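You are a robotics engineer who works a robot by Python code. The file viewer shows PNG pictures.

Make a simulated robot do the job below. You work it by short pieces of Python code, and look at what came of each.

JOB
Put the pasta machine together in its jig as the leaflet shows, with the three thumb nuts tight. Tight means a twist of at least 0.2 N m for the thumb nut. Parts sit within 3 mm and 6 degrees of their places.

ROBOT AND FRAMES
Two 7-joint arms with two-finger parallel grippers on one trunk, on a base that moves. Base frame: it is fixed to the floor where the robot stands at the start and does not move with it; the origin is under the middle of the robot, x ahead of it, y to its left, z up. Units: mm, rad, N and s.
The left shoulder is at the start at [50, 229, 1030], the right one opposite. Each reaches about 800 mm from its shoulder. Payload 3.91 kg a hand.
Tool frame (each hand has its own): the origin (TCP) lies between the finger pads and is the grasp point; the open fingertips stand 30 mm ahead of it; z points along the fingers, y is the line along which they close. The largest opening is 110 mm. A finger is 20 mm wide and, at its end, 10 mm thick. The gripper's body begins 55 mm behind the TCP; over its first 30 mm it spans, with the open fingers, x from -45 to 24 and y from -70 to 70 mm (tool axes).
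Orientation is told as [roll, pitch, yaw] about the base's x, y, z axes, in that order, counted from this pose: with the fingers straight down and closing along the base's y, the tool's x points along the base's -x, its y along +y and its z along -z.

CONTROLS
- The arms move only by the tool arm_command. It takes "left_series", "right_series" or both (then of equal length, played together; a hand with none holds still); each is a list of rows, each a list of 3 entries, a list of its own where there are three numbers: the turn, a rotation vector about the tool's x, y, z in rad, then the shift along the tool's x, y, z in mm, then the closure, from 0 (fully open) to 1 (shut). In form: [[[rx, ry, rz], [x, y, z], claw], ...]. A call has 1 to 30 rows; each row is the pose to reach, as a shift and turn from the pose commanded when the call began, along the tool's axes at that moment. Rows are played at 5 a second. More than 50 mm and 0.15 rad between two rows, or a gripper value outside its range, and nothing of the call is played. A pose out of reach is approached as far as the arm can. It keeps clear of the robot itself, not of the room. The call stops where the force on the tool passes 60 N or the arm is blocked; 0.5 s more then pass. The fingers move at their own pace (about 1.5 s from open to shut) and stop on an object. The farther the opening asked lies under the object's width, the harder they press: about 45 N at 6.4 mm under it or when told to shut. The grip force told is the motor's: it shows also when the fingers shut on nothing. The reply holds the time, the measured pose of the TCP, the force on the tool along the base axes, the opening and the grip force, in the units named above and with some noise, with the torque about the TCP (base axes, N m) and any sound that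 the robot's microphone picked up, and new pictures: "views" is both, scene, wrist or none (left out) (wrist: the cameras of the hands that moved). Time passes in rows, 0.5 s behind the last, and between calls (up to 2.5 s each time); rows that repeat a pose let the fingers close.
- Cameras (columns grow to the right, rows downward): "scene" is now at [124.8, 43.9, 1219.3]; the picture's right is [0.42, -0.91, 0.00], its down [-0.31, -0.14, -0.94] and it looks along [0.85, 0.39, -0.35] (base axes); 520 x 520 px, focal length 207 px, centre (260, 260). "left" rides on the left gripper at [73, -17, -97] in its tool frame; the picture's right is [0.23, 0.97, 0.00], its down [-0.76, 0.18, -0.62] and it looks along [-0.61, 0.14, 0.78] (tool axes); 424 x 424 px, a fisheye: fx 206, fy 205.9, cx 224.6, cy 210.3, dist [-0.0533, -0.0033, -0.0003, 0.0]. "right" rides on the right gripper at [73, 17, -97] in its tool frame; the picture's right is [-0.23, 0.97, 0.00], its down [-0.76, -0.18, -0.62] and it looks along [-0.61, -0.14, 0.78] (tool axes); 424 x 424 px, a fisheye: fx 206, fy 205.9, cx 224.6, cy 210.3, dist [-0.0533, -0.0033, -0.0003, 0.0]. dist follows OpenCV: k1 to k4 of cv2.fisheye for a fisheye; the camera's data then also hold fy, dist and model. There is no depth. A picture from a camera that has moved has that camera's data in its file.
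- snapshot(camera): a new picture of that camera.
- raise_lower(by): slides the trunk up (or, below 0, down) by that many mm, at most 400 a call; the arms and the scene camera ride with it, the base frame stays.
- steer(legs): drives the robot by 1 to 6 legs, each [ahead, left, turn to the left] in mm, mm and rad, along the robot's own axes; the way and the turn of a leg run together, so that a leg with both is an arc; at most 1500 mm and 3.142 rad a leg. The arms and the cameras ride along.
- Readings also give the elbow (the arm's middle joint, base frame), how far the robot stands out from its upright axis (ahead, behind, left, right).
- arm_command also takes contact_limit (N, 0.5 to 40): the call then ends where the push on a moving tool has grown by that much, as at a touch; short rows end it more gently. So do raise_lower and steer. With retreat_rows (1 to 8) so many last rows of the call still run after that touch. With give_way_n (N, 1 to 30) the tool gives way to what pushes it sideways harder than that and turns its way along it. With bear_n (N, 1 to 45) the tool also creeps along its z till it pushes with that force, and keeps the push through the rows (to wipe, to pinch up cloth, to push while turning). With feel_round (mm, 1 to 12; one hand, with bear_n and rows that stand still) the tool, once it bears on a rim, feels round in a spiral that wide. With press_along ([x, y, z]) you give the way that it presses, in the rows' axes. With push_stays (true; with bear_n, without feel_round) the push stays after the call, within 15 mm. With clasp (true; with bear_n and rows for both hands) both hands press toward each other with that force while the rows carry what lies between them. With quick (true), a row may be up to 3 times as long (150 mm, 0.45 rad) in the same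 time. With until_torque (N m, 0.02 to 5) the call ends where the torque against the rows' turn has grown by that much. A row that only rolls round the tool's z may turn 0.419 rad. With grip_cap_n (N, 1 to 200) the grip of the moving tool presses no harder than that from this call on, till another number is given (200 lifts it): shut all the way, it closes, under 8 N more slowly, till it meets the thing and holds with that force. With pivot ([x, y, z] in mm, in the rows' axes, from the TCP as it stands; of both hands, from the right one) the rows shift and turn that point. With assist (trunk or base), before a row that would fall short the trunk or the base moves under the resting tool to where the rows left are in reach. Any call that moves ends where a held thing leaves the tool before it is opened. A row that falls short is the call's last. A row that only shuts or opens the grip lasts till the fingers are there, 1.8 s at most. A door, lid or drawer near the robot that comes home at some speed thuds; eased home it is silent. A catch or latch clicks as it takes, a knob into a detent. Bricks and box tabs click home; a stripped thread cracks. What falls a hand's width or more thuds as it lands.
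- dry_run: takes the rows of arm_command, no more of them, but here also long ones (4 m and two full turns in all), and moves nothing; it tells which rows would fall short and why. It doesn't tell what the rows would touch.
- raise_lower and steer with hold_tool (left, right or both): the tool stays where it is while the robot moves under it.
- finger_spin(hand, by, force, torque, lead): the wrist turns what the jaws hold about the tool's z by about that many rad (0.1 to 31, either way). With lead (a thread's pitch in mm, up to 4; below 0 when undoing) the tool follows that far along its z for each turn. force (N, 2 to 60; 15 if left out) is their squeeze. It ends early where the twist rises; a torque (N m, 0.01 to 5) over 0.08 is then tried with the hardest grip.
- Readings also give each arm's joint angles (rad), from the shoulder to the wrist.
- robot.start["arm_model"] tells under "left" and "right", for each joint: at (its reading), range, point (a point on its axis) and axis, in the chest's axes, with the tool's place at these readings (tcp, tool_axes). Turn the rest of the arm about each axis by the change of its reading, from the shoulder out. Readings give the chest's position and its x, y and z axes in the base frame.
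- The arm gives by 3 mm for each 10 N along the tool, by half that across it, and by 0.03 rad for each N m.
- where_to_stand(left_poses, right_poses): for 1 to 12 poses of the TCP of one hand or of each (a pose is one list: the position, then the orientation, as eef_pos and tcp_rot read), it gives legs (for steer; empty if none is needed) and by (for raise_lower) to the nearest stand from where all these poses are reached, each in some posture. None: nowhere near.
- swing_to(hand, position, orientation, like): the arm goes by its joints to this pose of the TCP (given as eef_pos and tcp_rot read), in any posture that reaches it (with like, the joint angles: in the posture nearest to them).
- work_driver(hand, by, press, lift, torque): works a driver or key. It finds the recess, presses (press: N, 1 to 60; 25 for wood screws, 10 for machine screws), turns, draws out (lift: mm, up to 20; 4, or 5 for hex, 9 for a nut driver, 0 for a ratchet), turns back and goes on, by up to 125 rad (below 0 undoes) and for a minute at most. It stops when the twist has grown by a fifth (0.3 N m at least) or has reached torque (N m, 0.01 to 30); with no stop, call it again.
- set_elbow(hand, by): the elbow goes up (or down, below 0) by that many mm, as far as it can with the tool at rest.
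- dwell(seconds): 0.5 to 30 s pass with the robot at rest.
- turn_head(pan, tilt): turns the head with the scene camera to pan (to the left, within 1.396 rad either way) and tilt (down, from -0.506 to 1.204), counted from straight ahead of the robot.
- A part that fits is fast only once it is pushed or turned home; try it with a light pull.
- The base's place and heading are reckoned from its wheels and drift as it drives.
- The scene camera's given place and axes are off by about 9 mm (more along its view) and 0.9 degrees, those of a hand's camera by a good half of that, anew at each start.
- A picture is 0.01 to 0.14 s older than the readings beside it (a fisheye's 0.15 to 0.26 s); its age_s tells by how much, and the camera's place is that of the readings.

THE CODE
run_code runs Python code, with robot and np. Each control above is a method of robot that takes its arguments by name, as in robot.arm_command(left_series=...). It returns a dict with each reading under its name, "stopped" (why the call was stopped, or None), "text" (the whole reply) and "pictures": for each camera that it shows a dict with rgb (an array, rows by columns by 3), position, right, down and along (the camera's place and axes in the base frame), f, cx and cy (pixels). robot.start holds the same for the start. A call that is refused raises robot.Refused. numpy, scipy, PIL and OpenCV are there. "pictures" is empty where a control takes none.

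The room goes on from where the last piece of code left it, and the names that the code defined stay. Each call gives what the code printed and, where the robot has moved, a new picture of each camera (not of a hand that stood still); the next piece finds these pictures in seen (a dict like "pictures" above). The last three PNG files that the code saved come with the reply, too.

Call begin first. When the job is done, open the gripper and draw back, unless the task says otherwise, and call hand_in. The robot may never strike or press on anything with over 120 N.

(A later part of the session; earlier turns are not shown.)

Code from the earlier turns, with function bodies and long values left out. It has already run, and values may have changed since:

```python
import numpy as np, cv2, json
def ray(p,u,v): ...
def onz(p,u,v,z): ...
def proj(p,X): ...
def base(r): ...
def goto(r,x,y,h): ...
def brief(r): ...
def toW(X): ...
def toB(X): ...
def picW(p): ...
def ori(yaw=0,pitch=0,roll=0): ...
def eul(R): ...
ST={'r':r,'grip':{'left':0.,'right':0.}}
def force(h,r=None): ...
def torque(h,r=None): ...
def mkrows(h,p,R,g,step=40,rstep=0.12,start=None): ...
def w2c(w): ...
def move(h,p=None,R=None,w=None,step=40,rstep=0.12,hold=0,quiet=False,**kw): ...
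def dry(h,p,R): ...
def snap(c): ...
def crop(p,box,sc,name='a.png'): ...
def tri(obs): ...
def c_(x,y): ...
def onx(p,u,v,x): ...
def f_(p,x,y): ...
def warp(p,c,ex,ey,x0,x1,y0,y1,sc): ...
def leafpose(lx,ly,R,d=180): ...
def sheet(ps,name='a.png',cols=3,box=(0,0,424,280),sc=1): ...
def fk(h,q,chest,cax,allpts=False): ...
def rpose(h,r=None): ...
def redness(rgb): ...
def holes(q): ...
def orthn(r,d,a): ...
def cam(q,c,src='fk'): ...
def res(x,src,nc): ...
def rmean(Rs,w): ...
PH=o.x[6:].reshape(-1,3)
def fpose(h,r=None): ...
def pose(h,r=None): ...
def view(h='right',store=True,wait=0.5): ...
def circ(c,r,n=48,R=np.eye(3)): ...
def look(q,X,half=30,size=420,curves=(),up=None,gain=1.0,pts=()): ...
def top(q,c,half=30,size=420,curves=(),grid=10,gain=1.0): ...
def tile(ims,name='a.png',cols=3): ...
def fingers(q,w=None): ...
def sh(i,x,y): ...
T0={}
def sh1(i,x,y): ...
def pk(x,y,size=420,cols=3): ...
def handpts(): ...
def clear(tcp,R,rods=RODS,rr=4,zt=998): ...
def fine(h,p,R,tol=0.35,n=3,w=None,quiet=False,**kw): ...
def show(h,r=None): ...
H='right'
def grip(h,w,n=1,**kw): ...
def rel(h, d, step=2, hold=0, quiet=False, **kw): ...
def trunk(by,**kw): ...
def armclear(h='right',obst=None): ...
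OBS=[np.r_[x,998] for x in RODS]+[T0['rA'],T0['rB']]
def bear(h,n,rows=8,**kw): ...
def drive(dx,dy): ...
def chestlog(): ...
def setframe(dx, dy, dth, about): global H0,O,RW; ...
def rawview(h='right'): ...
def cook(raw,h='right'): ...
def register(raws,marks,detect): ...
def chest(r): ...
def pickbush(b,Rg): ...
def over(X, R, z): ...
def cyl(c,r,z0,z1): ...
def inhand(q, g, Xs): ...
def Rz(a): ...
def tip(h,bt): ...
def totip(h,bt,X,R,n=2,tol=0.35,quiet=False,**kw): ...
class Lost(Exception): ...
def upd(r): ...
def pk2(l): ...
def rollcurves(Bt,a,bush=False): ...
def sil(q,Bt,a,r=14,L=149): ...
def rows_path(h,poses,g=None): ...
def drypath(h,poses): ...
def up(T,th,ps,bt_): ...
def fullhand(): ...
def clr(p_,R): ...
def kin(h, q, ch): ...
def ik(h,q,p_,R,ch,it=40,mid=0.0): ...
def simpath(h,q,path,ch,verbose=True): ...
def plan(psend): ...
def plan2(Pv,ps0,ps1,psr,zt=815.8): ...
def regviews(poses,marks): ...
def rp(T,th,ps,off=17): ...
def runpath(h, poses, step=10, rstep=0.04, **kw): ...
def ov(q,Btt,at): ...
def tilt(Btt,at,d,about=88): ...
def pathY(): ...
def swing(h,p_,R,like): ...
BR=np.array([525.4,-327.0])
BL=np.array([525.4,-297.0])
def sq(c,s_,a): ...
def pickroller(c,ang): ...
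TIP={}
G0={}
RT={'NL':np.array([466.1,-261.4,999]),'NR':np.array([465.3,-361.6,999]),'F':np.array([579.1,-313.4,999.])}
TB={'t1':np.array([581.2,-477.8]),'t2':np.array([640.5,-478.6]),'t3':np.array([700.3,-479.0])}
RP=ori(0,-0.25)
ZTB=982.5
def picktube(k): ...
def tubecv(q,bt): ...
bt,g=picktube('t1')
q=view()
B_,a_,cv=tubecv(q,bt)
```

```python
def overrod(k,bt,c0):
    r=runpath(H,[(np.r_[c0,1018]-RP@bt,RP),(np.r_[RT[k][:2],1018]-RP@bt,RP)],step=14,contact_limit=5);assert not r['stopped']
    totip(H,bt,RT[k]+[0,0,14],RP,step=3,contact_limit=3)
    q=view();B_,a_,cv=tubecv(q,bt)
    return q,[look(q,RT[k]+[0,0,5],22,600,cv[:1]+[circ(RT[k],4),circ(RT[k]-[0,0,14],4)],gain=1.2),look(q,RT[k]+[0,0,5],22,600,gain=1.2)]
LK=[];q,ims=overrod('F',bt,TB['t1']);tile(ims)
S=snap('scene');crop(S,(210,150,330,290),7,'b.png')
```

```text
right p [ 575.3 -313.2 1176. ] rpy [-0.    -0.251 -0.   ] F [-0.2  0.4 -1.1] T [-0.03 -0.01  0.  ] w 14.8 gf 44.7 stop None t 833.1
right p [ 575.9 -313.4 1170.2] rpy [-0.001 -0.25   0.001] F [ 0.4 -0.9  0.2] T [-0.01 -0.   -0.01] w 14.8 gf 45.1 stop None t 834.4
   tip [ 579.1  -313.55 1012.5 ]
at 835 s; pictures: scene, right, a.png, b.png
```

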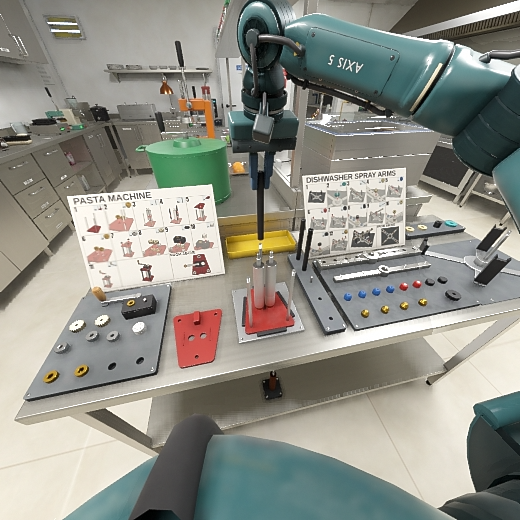

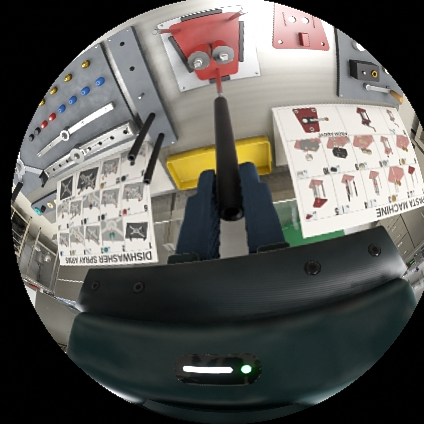

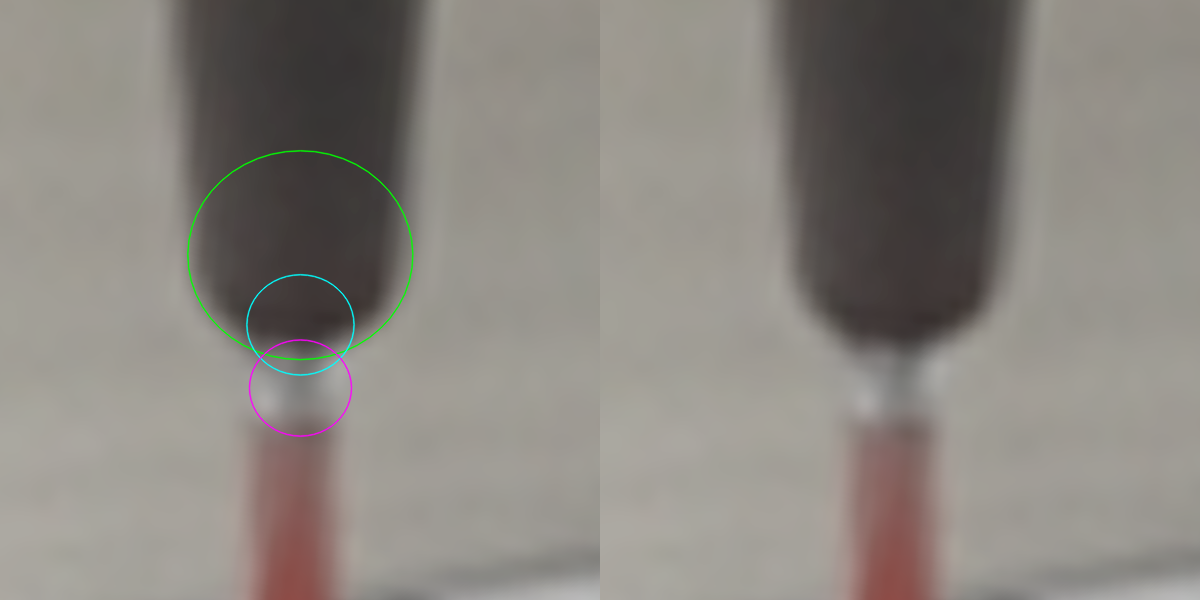

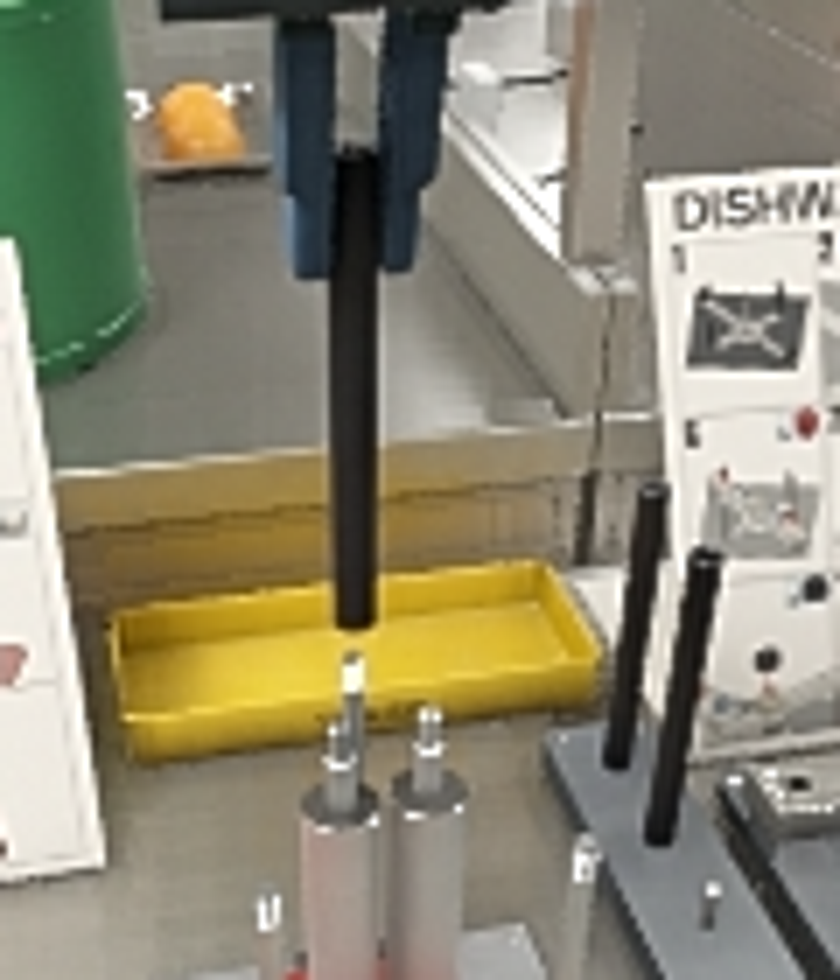

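```python
bt=bt+RP.T@np.array([0.4,0,0])
totip(H,bt,RT['F']+[0,0,5],RP,step=2,contact_limit=3)
r=rel(H,[0,0,-24],step=1,contact_limit=3);print(tip(H,bt))
```

```text
right p [ 575.3 -314.8 1161.9] rpy [ 0.    -0.251 -0.001] F [ 0.1 -0.5 -0.3] T [0.03 0.04 0.03] w 14.8 gf 44.6 stop None t 837.6
   tip [ 579.17 -314.76 1004.21]
right p [ 575.6 -313.4 1137.8] rpy [ 0.004 -0.251 -0.001] F [-0.2  0.4 -1.2] T [ 0.1  -0.02  0.  ] w 14.8 gf 45.0 stop None t 842.9
[ 579.45134575 -312.87256072  980.10714933]
at 843 s; pictures: scene, right
```

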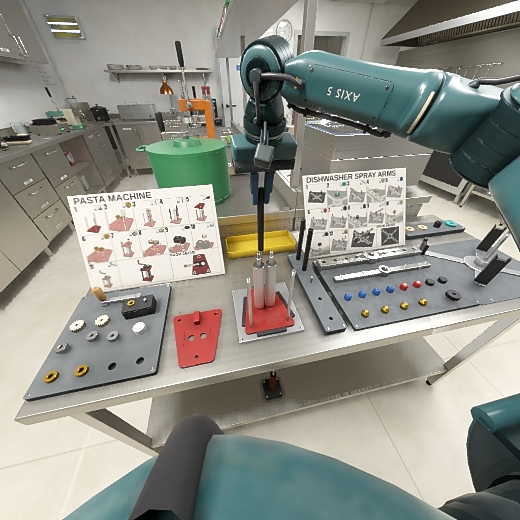

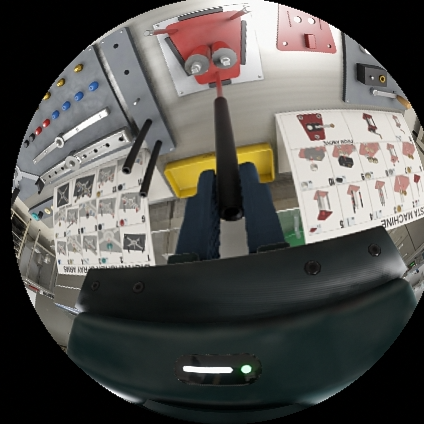

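```python
def slide(k,bt):
    for z in (945,910,875,845,824):
        r=totip(H,bt,np.r_[RT[k][:2],z],RP,step=4,contact_limit=4,n=0)
        if r['stopped']: return r
    r=rel(H,[0,0,-10],step=0.7,contact_limit=4);print(tip(H,bt));return r
r=slide('F',bt)
```

```text
right p [ 575.7 -314.  1103.6] rpy [ 0.005 -0.253 -0.001] F [1.1 1.4 0. ] T [ 0.15 -0.05  0.02] w 14.8 gf 45.5 stop None t 845.1
   tip [ 579.82 -313.25  945.89]
right p [ 575.7 -312.9 1067.1] rpy [-0.002 -0.252  0.001] F [ 2.6  1.8 -0.5] T [ 0.26 -0.34  0.03] w 14.8 gf 45.4 stop None t 847.4
   tip [ 579.62 -313.23  909.47]
right p [ 575.3 -313.3 1034.2] rpy [-0.001 -0.249 -0.   ] F [ 1.7  1.5 -1.3] T [ 0.26 -0.21  0.01] w 14.8 gf 44.7 stop None t 849.6
   tip [ 578.82 -313.55  876.48]
right p [ 575.1 -313.4 1002.9] rpy [-0.001 -0.251  0.002] F [3.4 2.1 1.7] T [ 0.23 -0.21 -0.01] w 14.8 gf 44.6 stop None t 851.6
   tip [ 578.92 -313.53  845.21]
right p [ 574.7 -313.5  981.2] rpy [-0.003 -0.248  0.002] F [3.  2.  0.9] T [ 0.23 -0.23 -0.02] w 14.8 gf 45.1 stop None t 853.3
   tip [ 578.1  -313.9   823.53]
right p [ 575.2 -314.2  975.3] rpy [-0.003 -0.25  -0.   ] F [2.3 1.7 0.2] T [ 0.01 -0.03  0.03] w 14.8 gf 45.1 stop stopped in row 13 (right hand): the force on the tool changed by as much as was asked; the commanded pose now lies on the row's line, as far along as the tool got t 856.3
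    ["stopped in row 13 (right hand): the force on the tool changed by as much as was asked; the commanded pose now lies on the row's line, as far along as the tool got"]
[ 578.84181006 -314.63774917  817.65277737]
at 856 s; pictures: scene, right
```

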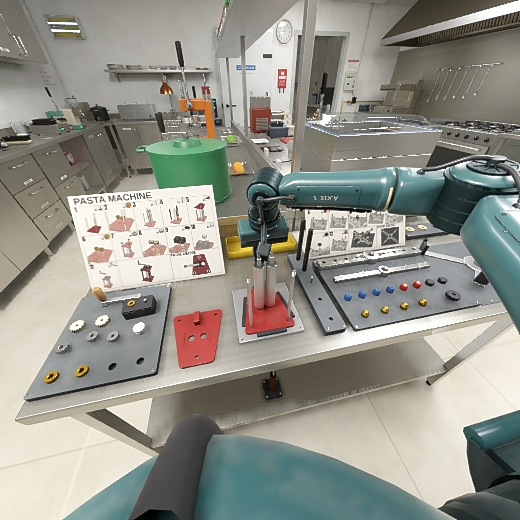

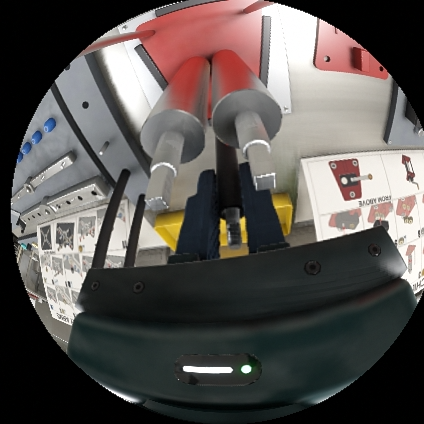

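```python
grip(H,32,3)
rel(H,[0,0,90],step=10)
bt,g=picktube('t2')
LK=[];q,ims=overrod('NR',bt,TB['t2']);tile(ims)
```

```text
right p [ 574.6 -313.9  975. ] rpy [-0.    -0.241 -0.001] F [0.1 0.4 1. ] T [0.01 0.04 0.02] w 32.2 gf 0.0 stop None t 857.7
right p [ 574.2 -313.8 1064.4] rpy [-0.001 -0.241 -0.   ] F [ 0.7  0.2 -0.3] T [-0.01  0.02 -0.03] w 32.2 gf 0.1 stop None t 859.9
right p [ 637.1 -478.9  979. ] rpy [-0.002 -0.251  0.001] F [-0.5  0.7 -0.3] T [-0.02 -0.02 -0.02] w 36.0 gf 0.0 stop None t 866.4
right p [ 636.9 -478.9  978.5] rpy [-0.002 -0.25   0.001] F [ 0.4 -0.1 -0.3] T [-0.01 -0.01 -0.01] w 15.0 gf 44.5 stop None t 867.5
right p [ 636.9 -479.6 1029.3] rpy [-0.004 -0.25   0.001] F [ 0.5  0.5 -0.3] T [ 0.04 -0.01  0.02] w 15.0 gf 45.0 stop None t 871.9
[ 35.38535774   0.62736845 153.02692555]
right p [ 462.8 -360.8 1173.8] rpy [-0.003 -0.249 -0.   ] F [ 0.1 -0.5  0.4] T [-0.01  0.01 -0.01] w 15.0 gf 45.5 stop None t 886.6
right p [ 461.6 -361.  1171. ] rpy [-0.001 -0.25  -0.   ] F [ 0.3  0.1 -0.2] T [-0.04  0.02 -0.02] w 15.0 gf 44.9 stop None t 888.6
   tip [ 465.25 -361.21 1013.97]
at 889 s; pictures: scene, right, a.png
```

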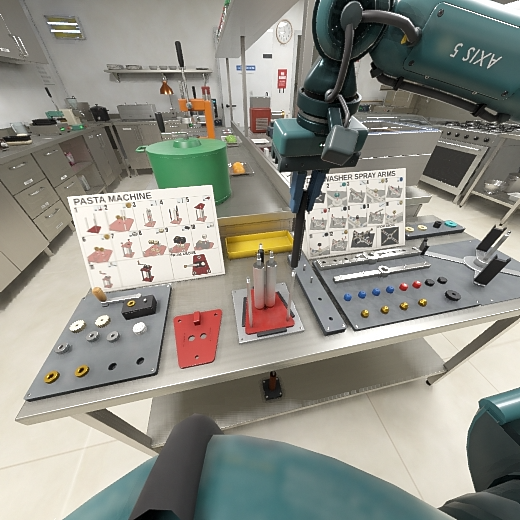

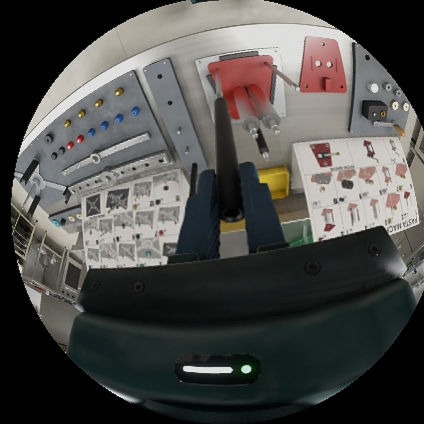

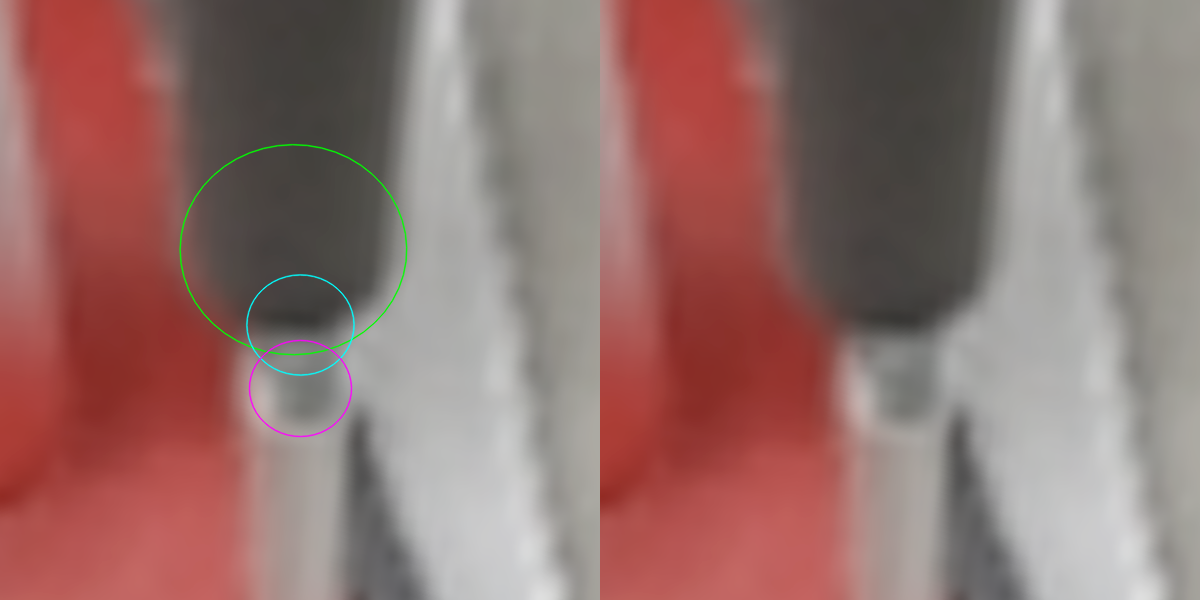

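```python
def thread(k,bt):
    totip(H,bt,RT[k]+[0,0,5],RP,step=2,contact_limit=3)
    r=rel(H,[0,0,-24],step=1,contact_limit=3);print(tip(H,bt))
    if r['stopped']: return r
    return slide(k,bt)
bt=bt+RP.T@np.array([0.5,0.3,0])
r=thread('NR',bt)
```

```text
right p [ 461.6 -361.3 1161.9] rpy [-0.002 -0.251  0.001] F [-0.7  0.6 -0.3] T [-0.04  0.02  0.  ] w 15.0 gf 45.1 stop None t 891.9
   tip [ 465.78 -361.32 1004.91]
right p [ 461.  -361.2 1138.2] rpy [-0.002 -0.25   0.003] F [-0.1  0.8 -0.5] T [0.02 0.03 0.01] w 15.0 gf 44.6 stop None t 897.2
[ 465.03759882 -361.21758639  981.15413338]
right p [ 461.9 -361.6 1101.8] rpy [-0.    -0.243  0.   ] F [-1.9 -1.   0.3] T [0.03 0.18 0.01] w 15.0 gf 44.9 stop None t 899.5
   tip [ 464.84 -361.39  944.76]
right p [ 460.6 -362.5 1066.8] rpy [ 0.002 -0.251 -0.001] F [-1.1  0.4  0.4] T [0.07 0.08 0.02] w 15.0 gf 44.8 stop None t 901.7
   tip [ 464.84 -361.9   909.82]
right p [ 461.3 -361.9 1032. ] rpy [ 0.002 -0.25   0.001] F [-2.1  0.1  0.9] T [ 0.01  0.1  -0.01] w 15.0 gf 45.3 stop None t 903.9
   tip [ 465.42 -361.36  874.96]
right p [ 461.8 -362.  1000.7] rpy [ 0.001 -0.251  0.002] F [-3.2  0.1  2. ] T [ 0.01  0.11 -0.03] w 15.0 gf 45.0 stop None t 906.0
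   tip [ 466.03 -361.58  843.69]
right p [ 461.4 -361.7  981.4] rpy [-0.001 -0.252 -0.008] F [-0.2 -0.1 -0.5] T [ 0.01 -0.01 -0.02] w 15.0 gf 45.1 stop None t 907.4
   tip [ 465.72 -361.56  824.42]
right p [ 461.7 -362.3  974. ] rpy [-0.002 -0.253 -0.009] F [ 0.  -0.3  0.5] T [-0.02 -0.01 -0.01] w 15.0 gf 45.0 stop stopped in row 15 (right hand): the force on the tool changed by as much as was asked; the commanded pose now lies on the row's line, as far along as the tool got t 911.0
    ["stopped in row 15 (right hand): the force on the tool changed by as much as was asked; the commanded pose now lies on the row's line, as far along as the tool got"]
[ 466.18704812 -362.35721489  816.98417341]
at 911 s; pictures: scene, right
```

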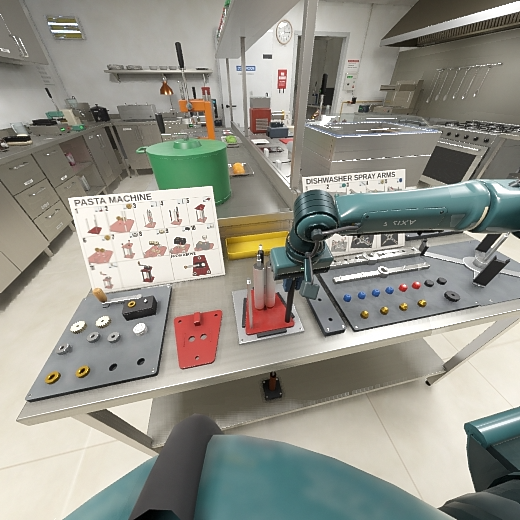

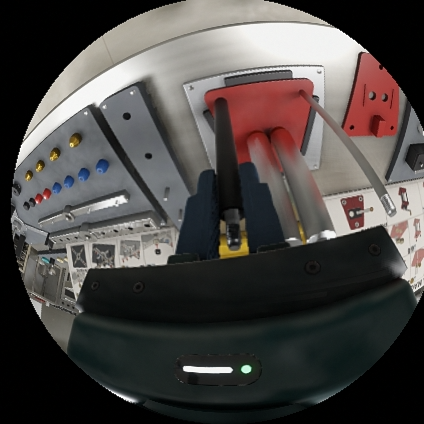

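```python
grip(H,32,3)
rel(H,[0,0,95],step=10)
bt,g=picktube('t3')
LK=[];q,ims=overrod('NL',bt,TB['t3']);tile(ims)
```

```text
right p [ 461.2 -362.1  973.9] rpy [-0.002 -0.252 -0.008] F [-0.4 -0.9  0.5] T [0.02 0.04 0.01] w 32.2 gf 0.0 stop None t 911.9
right p [ 461.5 -361.9 1069.9] rpy [-0.001 -0.253 -0.007] F [ 0.  -0.3  0.3] T [ 0.01 -0.01  0.01] w 32.2 gf 0.1 stop None t 914.3
right p [ 696.7 -479.3  978.9] rpy [ 0.003 -0.253  0.001] F [0.6 0.8 1.2] T [ 0.05  0.01 -0.02] w 35.9 gf 0.0 stop None t 921.8
right p [ 696.7 -480.2  978.9] rpy [ 0.003 -0.253 -0.   ] F [0.5 0.7 0.5] T [ 0.04 -0.   -0.02] w 15.0 gf 44.6 stop None t 923.0
right p [ 696.4 -479.4 1028.2] rpy [ 0.004 -0.254  0.001] F [ 0.2 -0.3 -0.7] T [0.02 0.01 0.  ] w 15.0 gf 44.8 stop None t 927.4
[ 35.92939622   0.77151016 153.25571239]
right p [ 696.4 -478.3 1168.1] rpy [-0.005 -0.25   0.002] F [-0.9 -0.1 -0.3] T [ 0.01 -0.03  0.  ] w 15.0 gf 45.0 stop None t 933.4
    ['right hand out of reach, approached as far as the arm can: row 11 (row 11: joint 7 at its end (1 is at the shoulder); short by 7.0 mm and 0.0 rad)']
right p [ 462.2 -261.7 1171.3] rpy [ 0.003 -0.254  0.   ] F [0.7 0.6 0.2] T [ 0.03 -0.01 -0.01] w 14.8 gf 45.2 stop None t 957.3
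   tip [ 465.86 -261.3  1013.93]
at 958 s; pictures: scene, right, a.png
```

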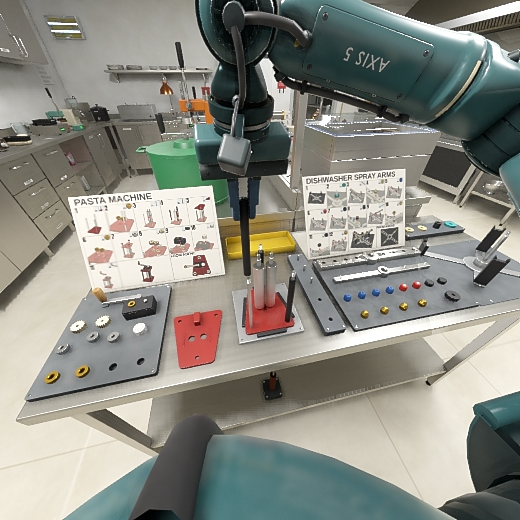

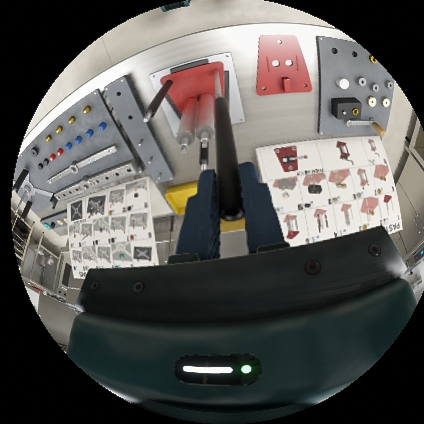

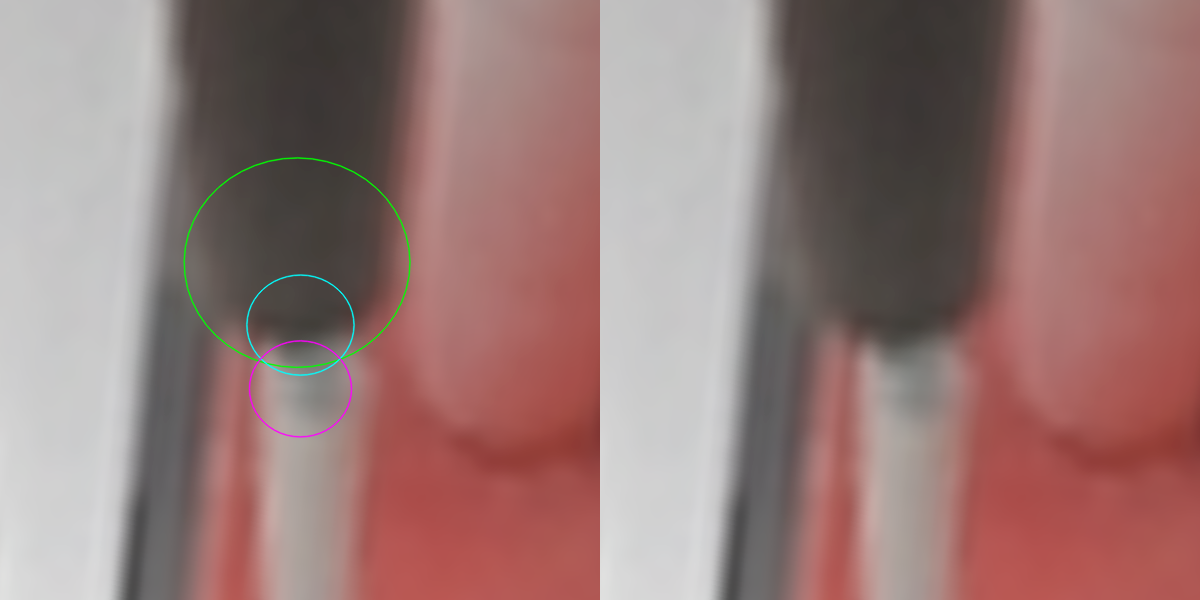

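```python
_runpath=runpath
def runpath(h,poses,**kw):
    r=_runpath(h,poses,**kw)
    if 'out of reach' in r['text']: raise RuntimeError('fell short')
    return r
RT['NL'][1]=-262.2
bt=bt+RP.T@np.array([0.5,0.3,0])
r=thread('NL',bt)
```

```text
right p [ 462.  -262.3 1162.1] rpy [ 0.001 -0.247  0.004] F [-0.2  0.1 -0.7] T [-0.02  0.01 -0.03] w 14.8 gf 45.4 stop None t 960.5
   tip [ 465.19 -261.82 1004.67]
right p [ 461.8 -262.6 1137.1] rpy [ 0.    -0.247  0.005] F [ 0.6  0.5 -0.2] T [0. 0. 0.] w 14.8 gf 44.9 stop None t 966.0
[ 464.93224572 -262.29136311  979.70455106]
right p [ 463.  -262.1 1103.7] rpy [ 0.001 -0.249  0.005] F [-2.   0.  -0.2] T [ 0.07  0.24 -0.02] w 14.8 gf 45.2 stop None t 968.2
   tip [ 466.52 -261.7   946.35]
right p [ 461.7 -262.8 1068.2] rpy [ 0.    -0.254 -0.005] F [-0.6  0.1 -1. ] T [ 0.04  0.15 -0.01] w 14.8 gf 45.2 stop None t 970.6
   tip [ 466.02 -262.44  910.85]
right p [ 462.9 -262.1 1030.6] rpy [-0.002 -0.25   0.005] F [-3.6 -1.3  1.3] T [-0.03  0.16  0.  ] w 14.8 gf 45.2 stop None t 972.8
   tip [ 466.55 -262.09  873.22]
right p [ 462.2 -262.9 1001.5] rpy [-0.    -0.25  -0.005] F [-1.3  0.6  0.9] T [-0.02  0.01 -0.01] w 14.8 gf 45.3 stop None t 974.8
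   tip [ 465.79 -262.69  844.11]
right p [ 462.6 -262.5  983.4] rpy [-0.002 -0.249  0.004] F [-2.3 -0.2 -0.2] T [ 0.04 -0.    0.  ] w 14.8 gf 44.8 stop None t 976.5
   tip [ 466.08 -262.43  826.01]
right p [ 462.4 -262.2  976. ] rpy [-0.002 -0.25   0.005] F [-1.6  0.6 -0.2] T [ 0.02 -0.01  0.02] w 14.8 gf 45.0 stop stopped in row 15 (right hand): the force on the tool changed by as much as was asked; the commanded pose now lies on the row's line, as far along as the tool got t 980.0
    ["stopped in row 15 (right hand): the force on the tool changed by as much as was asked; the commanded pose now lies on the row's line, as far along as the tool got"]
[ 466.07230318 -262.24270177  818.6286397 ]
at 980 s; pictures: scene, right
```

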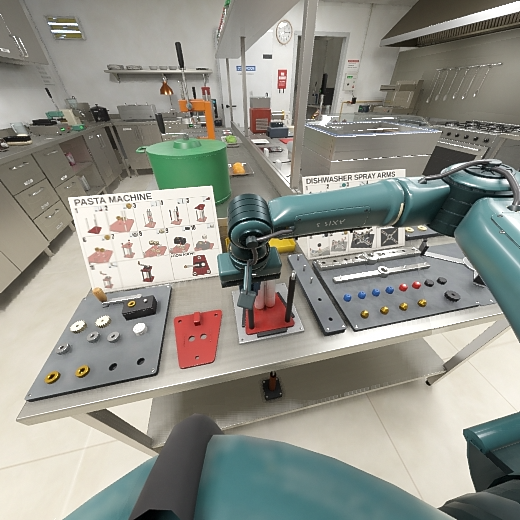

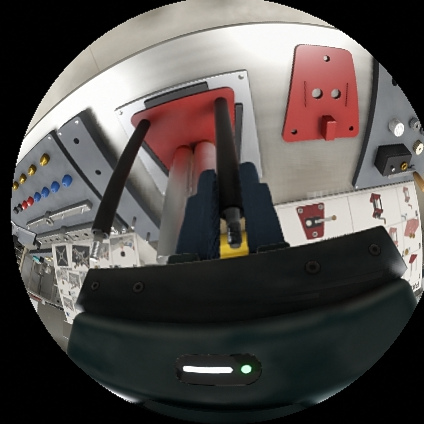

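```python
grip(H,32,3)
rel(H,[0,0,100],step=10)
move(H,[440,-300,1110],ori(-0.6),quiet=True)
drive(0,290)
trunk(1095-ST['r']['chest position'][2])
qs=regviews([([490,-130,1060],ori(-0.3)),([480,-120,1000],ori(-1.57)),([480,-110,900],ori(-1.57)),([440,-90,930],ori(-2.6)),([500,-100,900],ori(-0.5)),([525,-120,880],ori(0))],PH[[0,1,2,3,4]])
print(toW(ST['r']['chest position']));armclear(obst=OBS[:3])
LK=[];tile([look(q,[530,-121,820],32,420) for q in qs])
```

```text
right p [ 463.3 -262.4  976.3] rpy [-0.003 -0.251  0.006] F [ 0.1  0.1 -0.4] T [-0.    0.03 -0.02] w 31.7 gf 0.0 stop None t 981.0
right p [ 463.2 -262.3 1076.3] rpy [-0.003 -0.25   0.005] F [-0.1  0.6  0.2] T [-0.01  0.03  0.03] w 31.7 gf 0.0 stop None t 983.4
{'clock': 988.0, 'robot x, y, heading': [1112.6, 19.9, 2.209], 'stopped': None}
trunk -58.0 [1112.5, 17.4, 1093.8] 1062.3157894736844 None
scipy/ndimage/_measurements.py:1550: RuntimeWarning: invalid value encountered in scalar divide
  results = [sum_labels(input * grids[dir].astype(float), labels, index) / normalizer
reg [0.98 3.31 2.05] 23 0.29
[  35.00105401   95.40828382 1097.5       ]
elbow [ 320. -335. 1099.] wrist [ 525. -117. 1071.] dist [103, 156, 192]
at 1004 s; pictures: scene, right, left, a.png
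```

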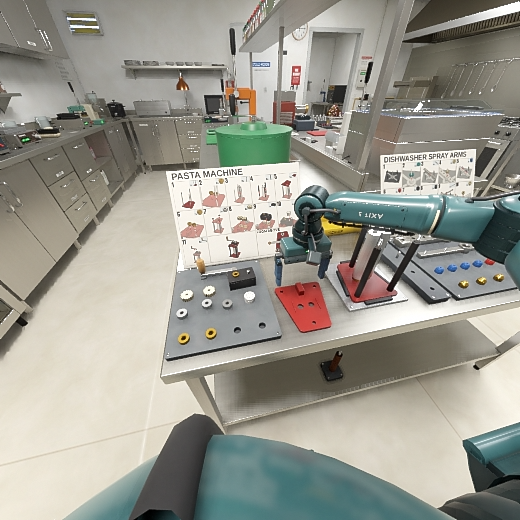

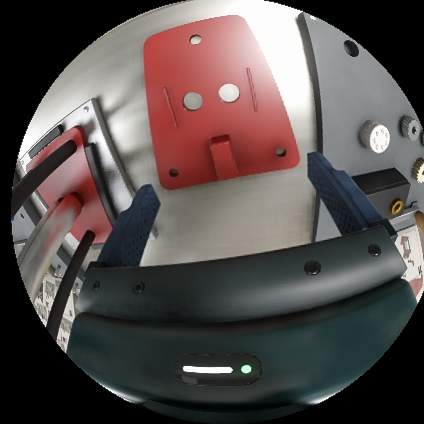

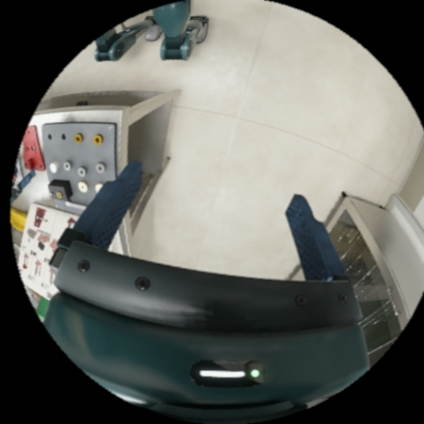

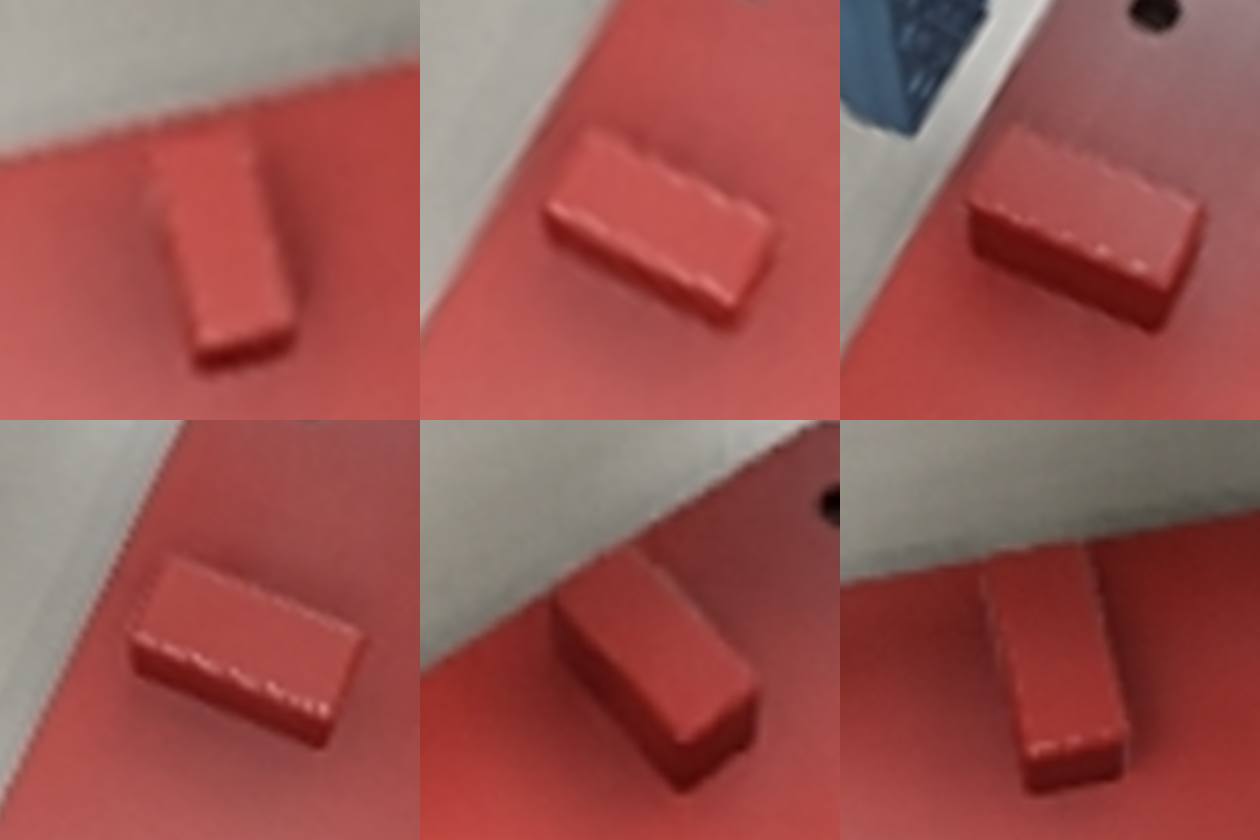

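```python
for n,l in dict(nl=[(195,345),(733,312),(1168,290),(328,718),(680,742),(1025,748)],nr=[(295,325),(775,228),(1202,205),(365,633),(757,680),(1125,738)],fl=[(543,207),(968,200),(130,633),(553,592)]).items():
    X,e=tri([pk(x,y) for x,y in l]);print(n,X.round(1),e)
move(H,[500,-120,1060],ori(0),quiet=True)
trunk(45)
G0={}
for k,R_ in [('NL',ori(-3.14)),('NR',ori(-3.14)),('F',ori(-3.14))]:
    X=RT[k];t=over(X,R_,1055)
    move(H,t,R_,w=110,rstep=0.145,quiet=True);G0[k]=view()
move(H,over([525,-312],R_,1055),R_,quiet=True);G0['S']=view()
LK=[];tile([top(G0[k],RT[k],12,420,[circ(RT[k],4)],grid=4) for k in RT]+[top(G0['S'],np.r_[B_,1011],12,420,[circ(np.r_[B_,1011],4)],grid=4) for B_ in(BL,BR)]+[look(G0['S'],[522,-312,995],75,420)])
```

```text
nl [ 508.4 -112.8  827.7] [0.2, 0.3, 0.6, 0.3, 0.9, 1.4]
nr [ 508.4 -127.4  827. ] [0.6, 0.5, 0.6, 0.4, 0.5, 0.5]
fl [ 540.6 -114.5  824.8] [0.5, 0.6, 0.3, 0.3]
trunk 45.0 [1111.9, 18.0, 1138.5] 1107.3157894736844 None
at 1012 s; pictures: scene, right, left, a.png
```

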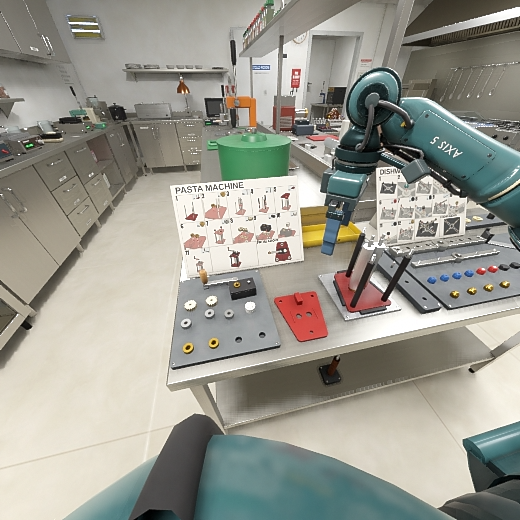

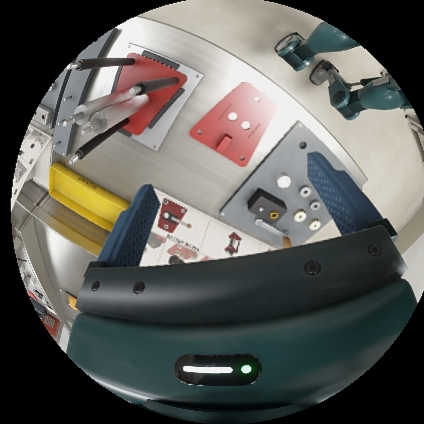

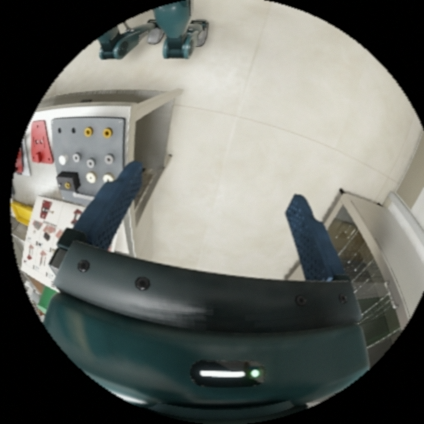

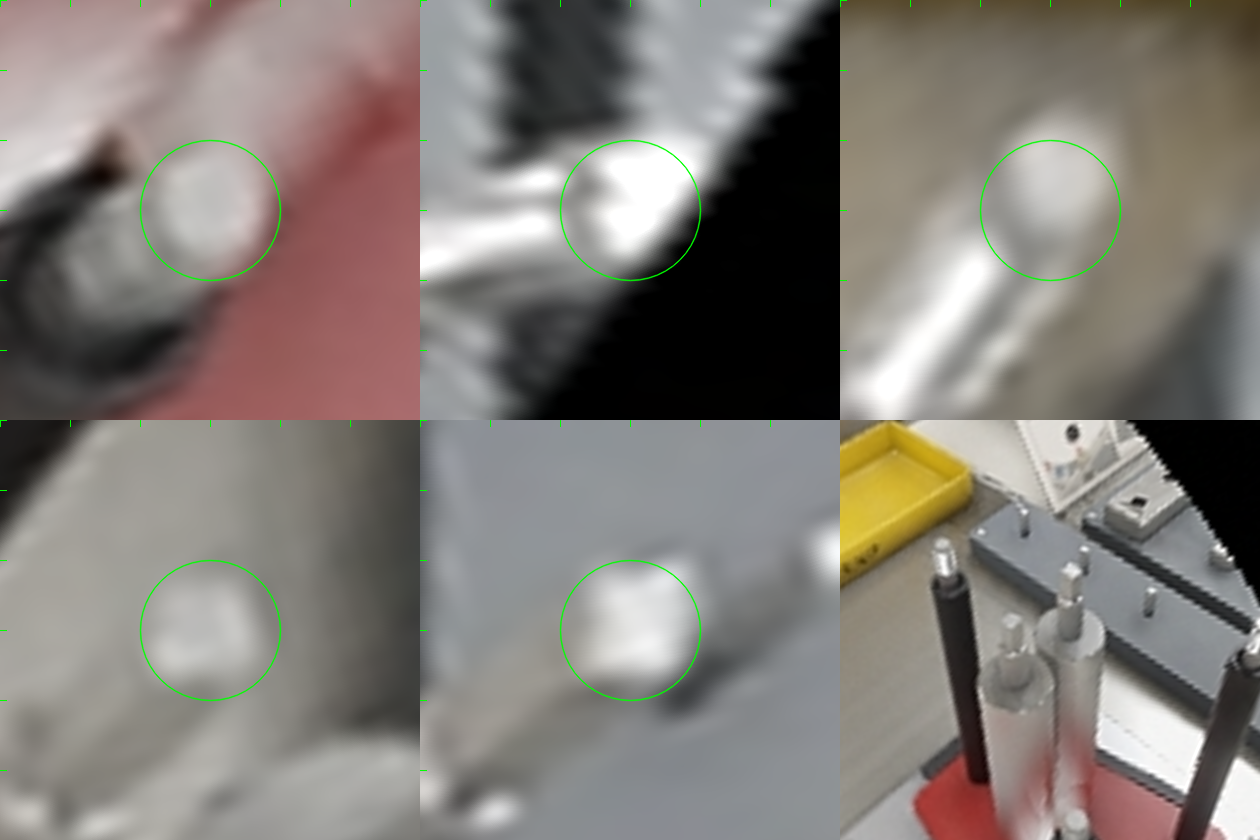

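```python
show(H);print(ST['r']['right_joint angles'])
_move=move
def move(h,*a,**k):
    r=_move(h,*a,**k)
    if 'out of reach' in r['text']: show(h);raise RuntimeError('fell short')
    return r
move(H,[460,-260,1080],ori(-0.3),rstep=0.145,quiet=True)
move(H,[440,-260,1070],ori(-1.8),rstep=0.145,quiet=True)
G0={}
for k,R_ in [('NL',ori(-3.14)),('NR',ori(-3.14)),('F',ori(-3.14))]:
    X=RT[k];t=over(X,R_,1055)
    move(H,t,R_,w=110,rstep=0.145,quiet=True);G0[k]=view()
move(H,over([525,-312],R_,1055),R_,quiet=True);G0['S']=view()
LK=[];tile([top(G0[k],RT[k],12,420,[circ(RT[k],4)],grid=4) for k in RT]+[top(G0['S'],np.r_[B_,1011],12,420,[circ(np.r_[B_,1011],4)],grid=4) for B_ in(BL,BR)]+[look(G0['S'],[522,-312,995],75,420)])
```

```text
right p [ 469.4 -152.5 1093.1] rpy [-0.001 -0.001  0.814] F [0.6 0.4 0.3] T [-0.01 -0.01  0.02] w 110.2 gf 0.1 stop None t 1011.7
[1.599, 0.871, -1.14, 1.796, -1.445, 2.005, -3.007]
at 1024 s; pictures: scene, right, a.png
```

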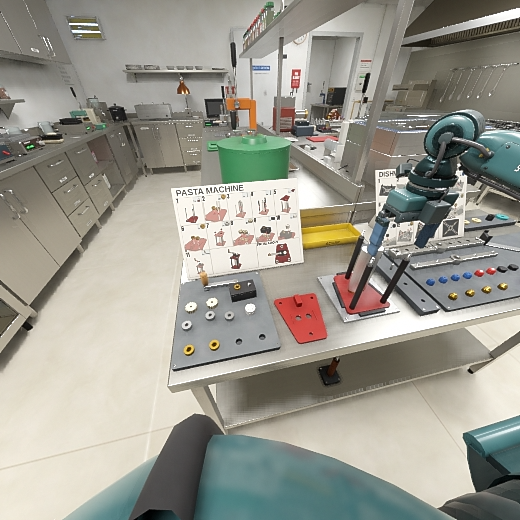

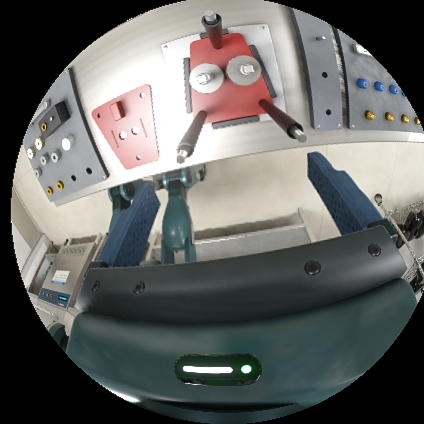

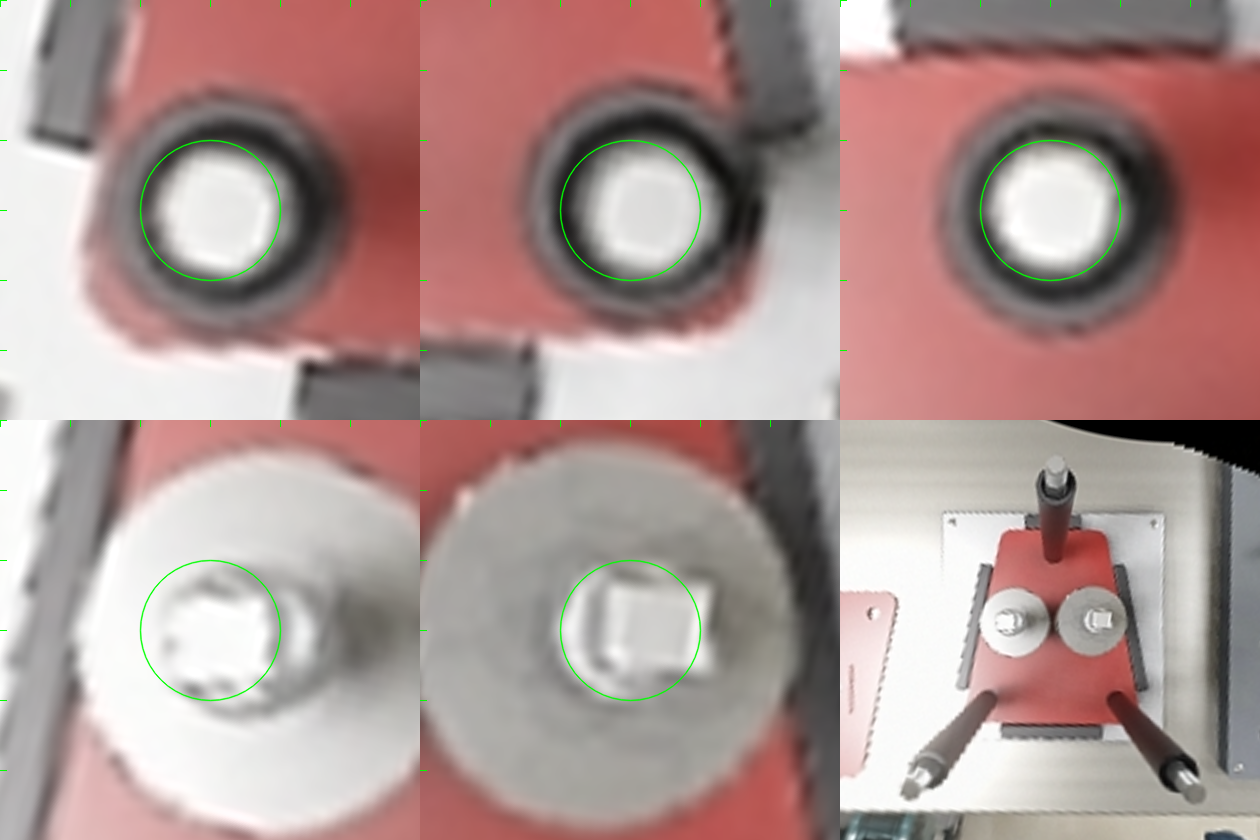

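```python
RT={'NL':np.array([466.0,-262.7,999]),'NR':np.array([465.4,-362.6,999]),'F':np.array([579.3,-313.6,999.])}
def fit2(A,B):
    A=np.asarray(A)[:,:2];B=np.asarray(B)[:,:2];a=A-A.mean(0);b=B-B.mean(0)
    th=np.arctan2((a[:,0]*b[:,1]-a[:,1]*b[:,0]).sum(),(a*b).sum());R2=Rz(th)[:2,:2]
    return th,B.mean(0)-R2@A.mean(0),(a@R2.T-b)
print(fit2(PH[[4,3,2]],[RT['NL'],RT['NR'],RT['F']]))
move(H,[450,-200,1070],ori(-1.8),rstep=0.145,quiet=True)
Rg=ori(-0.008)
move(H,[518,-120.3,1000],ori(-0.5),w=34,rstep=0.145,quiet=True)
fine(H,[518,-120.3,870],Rg,quiet=True);armclear(obst=OBS[:3])
fine(H,[518,-120.3,842],Rg,step=4,contact_limit=3);armclear(obst=OBS[:3])
r=rel(H,[0,0,-8],step=0.6,contact_limit=2.5)
q=view();LK=[];tile([look(q,[500,-120,810],60,700,[circ(np.r_[h[:2],807.5],8.3 if i<2 else 4.8) for i,h in enumerate(PH[:5])],gain=1.3)])
```

```text
(np.float64(-3.1377721168572035), array([ 999.65360704, -431.69064739]), array([[-0.16424415,  0.38615271],
       [ 0.21548753, -0.21801743],
       [-0.05124338, -0.16813527]]))
elbow [ 312. -337. 1095.] wrist [ 517. -120. 1061.] dist [99, 155, 192]
right p [ 518.7 -120.2  842.6] rpy [ 0.007 -0.002 -0.013] F [ 0.4 -0.4  0. ] T [0.02 0.02 0.  ] w 34.2 gf 0.0 stop None t 1035.7
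elbow [ 311. -334. 1083.] wrist [ 518. -121. 1034.] dist [84, 148, 185]
right p [ 518.4 -119.1  837.4] rpy [ 0.007 -0.    -0.012] F [-0.7  0.3  0.4] T [-0.    0.03  0.01] w 34.3 gf 0.1 stop stopped in row 13 (right hand): the force on the tool changed by as much as was asked; the commanded pose now lies on the row's line, as far along as the tool got t 1038.7
    ["stopped in row 13 (right hand): the force on the tool changed by as much as was asked; the commanded pose now lies on the row's line, as far along as the tool got"]
at 1039 s; pictures: scene, right, a.png
```

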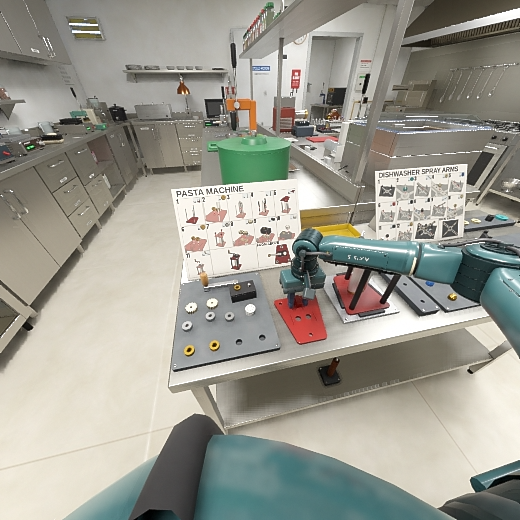

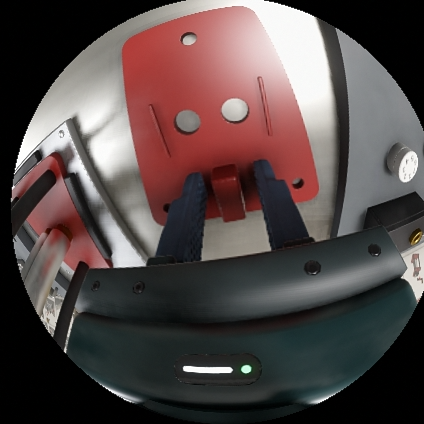

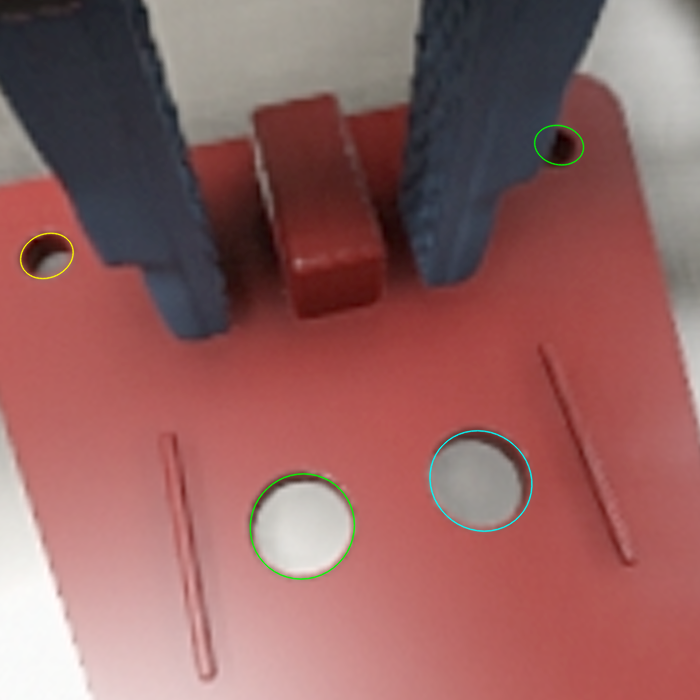

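```python
rel(H,[0,-1.1,0.3],hold=1)
grip(H,0,3,grip_cap_n=200)
gP=pose(H);qa=view()
rel(H,[0,0,15],step=1.5)
upd(robot.dwell(seconds=1));show(H)
qb=view()
def platefit(q):
    hs=holes(q);return hs
print(np.round(holes(qa),2));print(np.round(holes(qb),2))
LK=[];tile([look(q_,q_['tcp']+q_['R']@[45,0,30],75,640,inhand(q_,gP,[circ(np.r_[h[:2],807.5],8.3 if i<2 else 4.8) for i,h in enumerate(PH[:5])]),gain=1.3,up=-q_['R'][:,0]) for q_ in(qa,qb)])
```

```text
right p [ 518.6 -118.8  837.4] rpy [ 0.008 -0.001 -0.012] F [-0.5 -0.4 -0.1] T [-0.    0.01  0.01] w 34.3 gf 0.0 stop None t 1039.7
right p [ 518.8 -119.   837.6] rpy [ 0.004 -0.002 -0.011] F [-0.2  0.   0. ] T [-0.08  0.04 -0.01] w 15.7 gf 45.0 stop None t 1040.9
right p [ 519.9 -120.5  853.3] rpy [ 0.009  0.    -0.012] F [ 0.4 -0.4 -2.2] T [-0.04 -0.1  -0.01] w 15.7 gf 44.8 stop None t 1043.9
right p [ 519.8 -120.1  852.5] rpy [ 0.009  0.002 -0.012] F [ 0.1 -0.3 -3.2] T [ 0.03 -0.08 -0.01] w 15.7 gf 45.1 stop None t 1044.9
[[191.5   38.26 118.03]
 [236.87 108.85 490.84]
 [189.79 119.99 440.49]
 [298.4  180.52  28.16]]
[[189.71  40.98  25.39]
 [234.86 108.87 387.73]
 [189.28 119.9  399.71]
 [ 58.51 180.4    7.09]
 [171.02 204.79  21.23]]
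at 1045 s; pictures: scene, right, a.png
```

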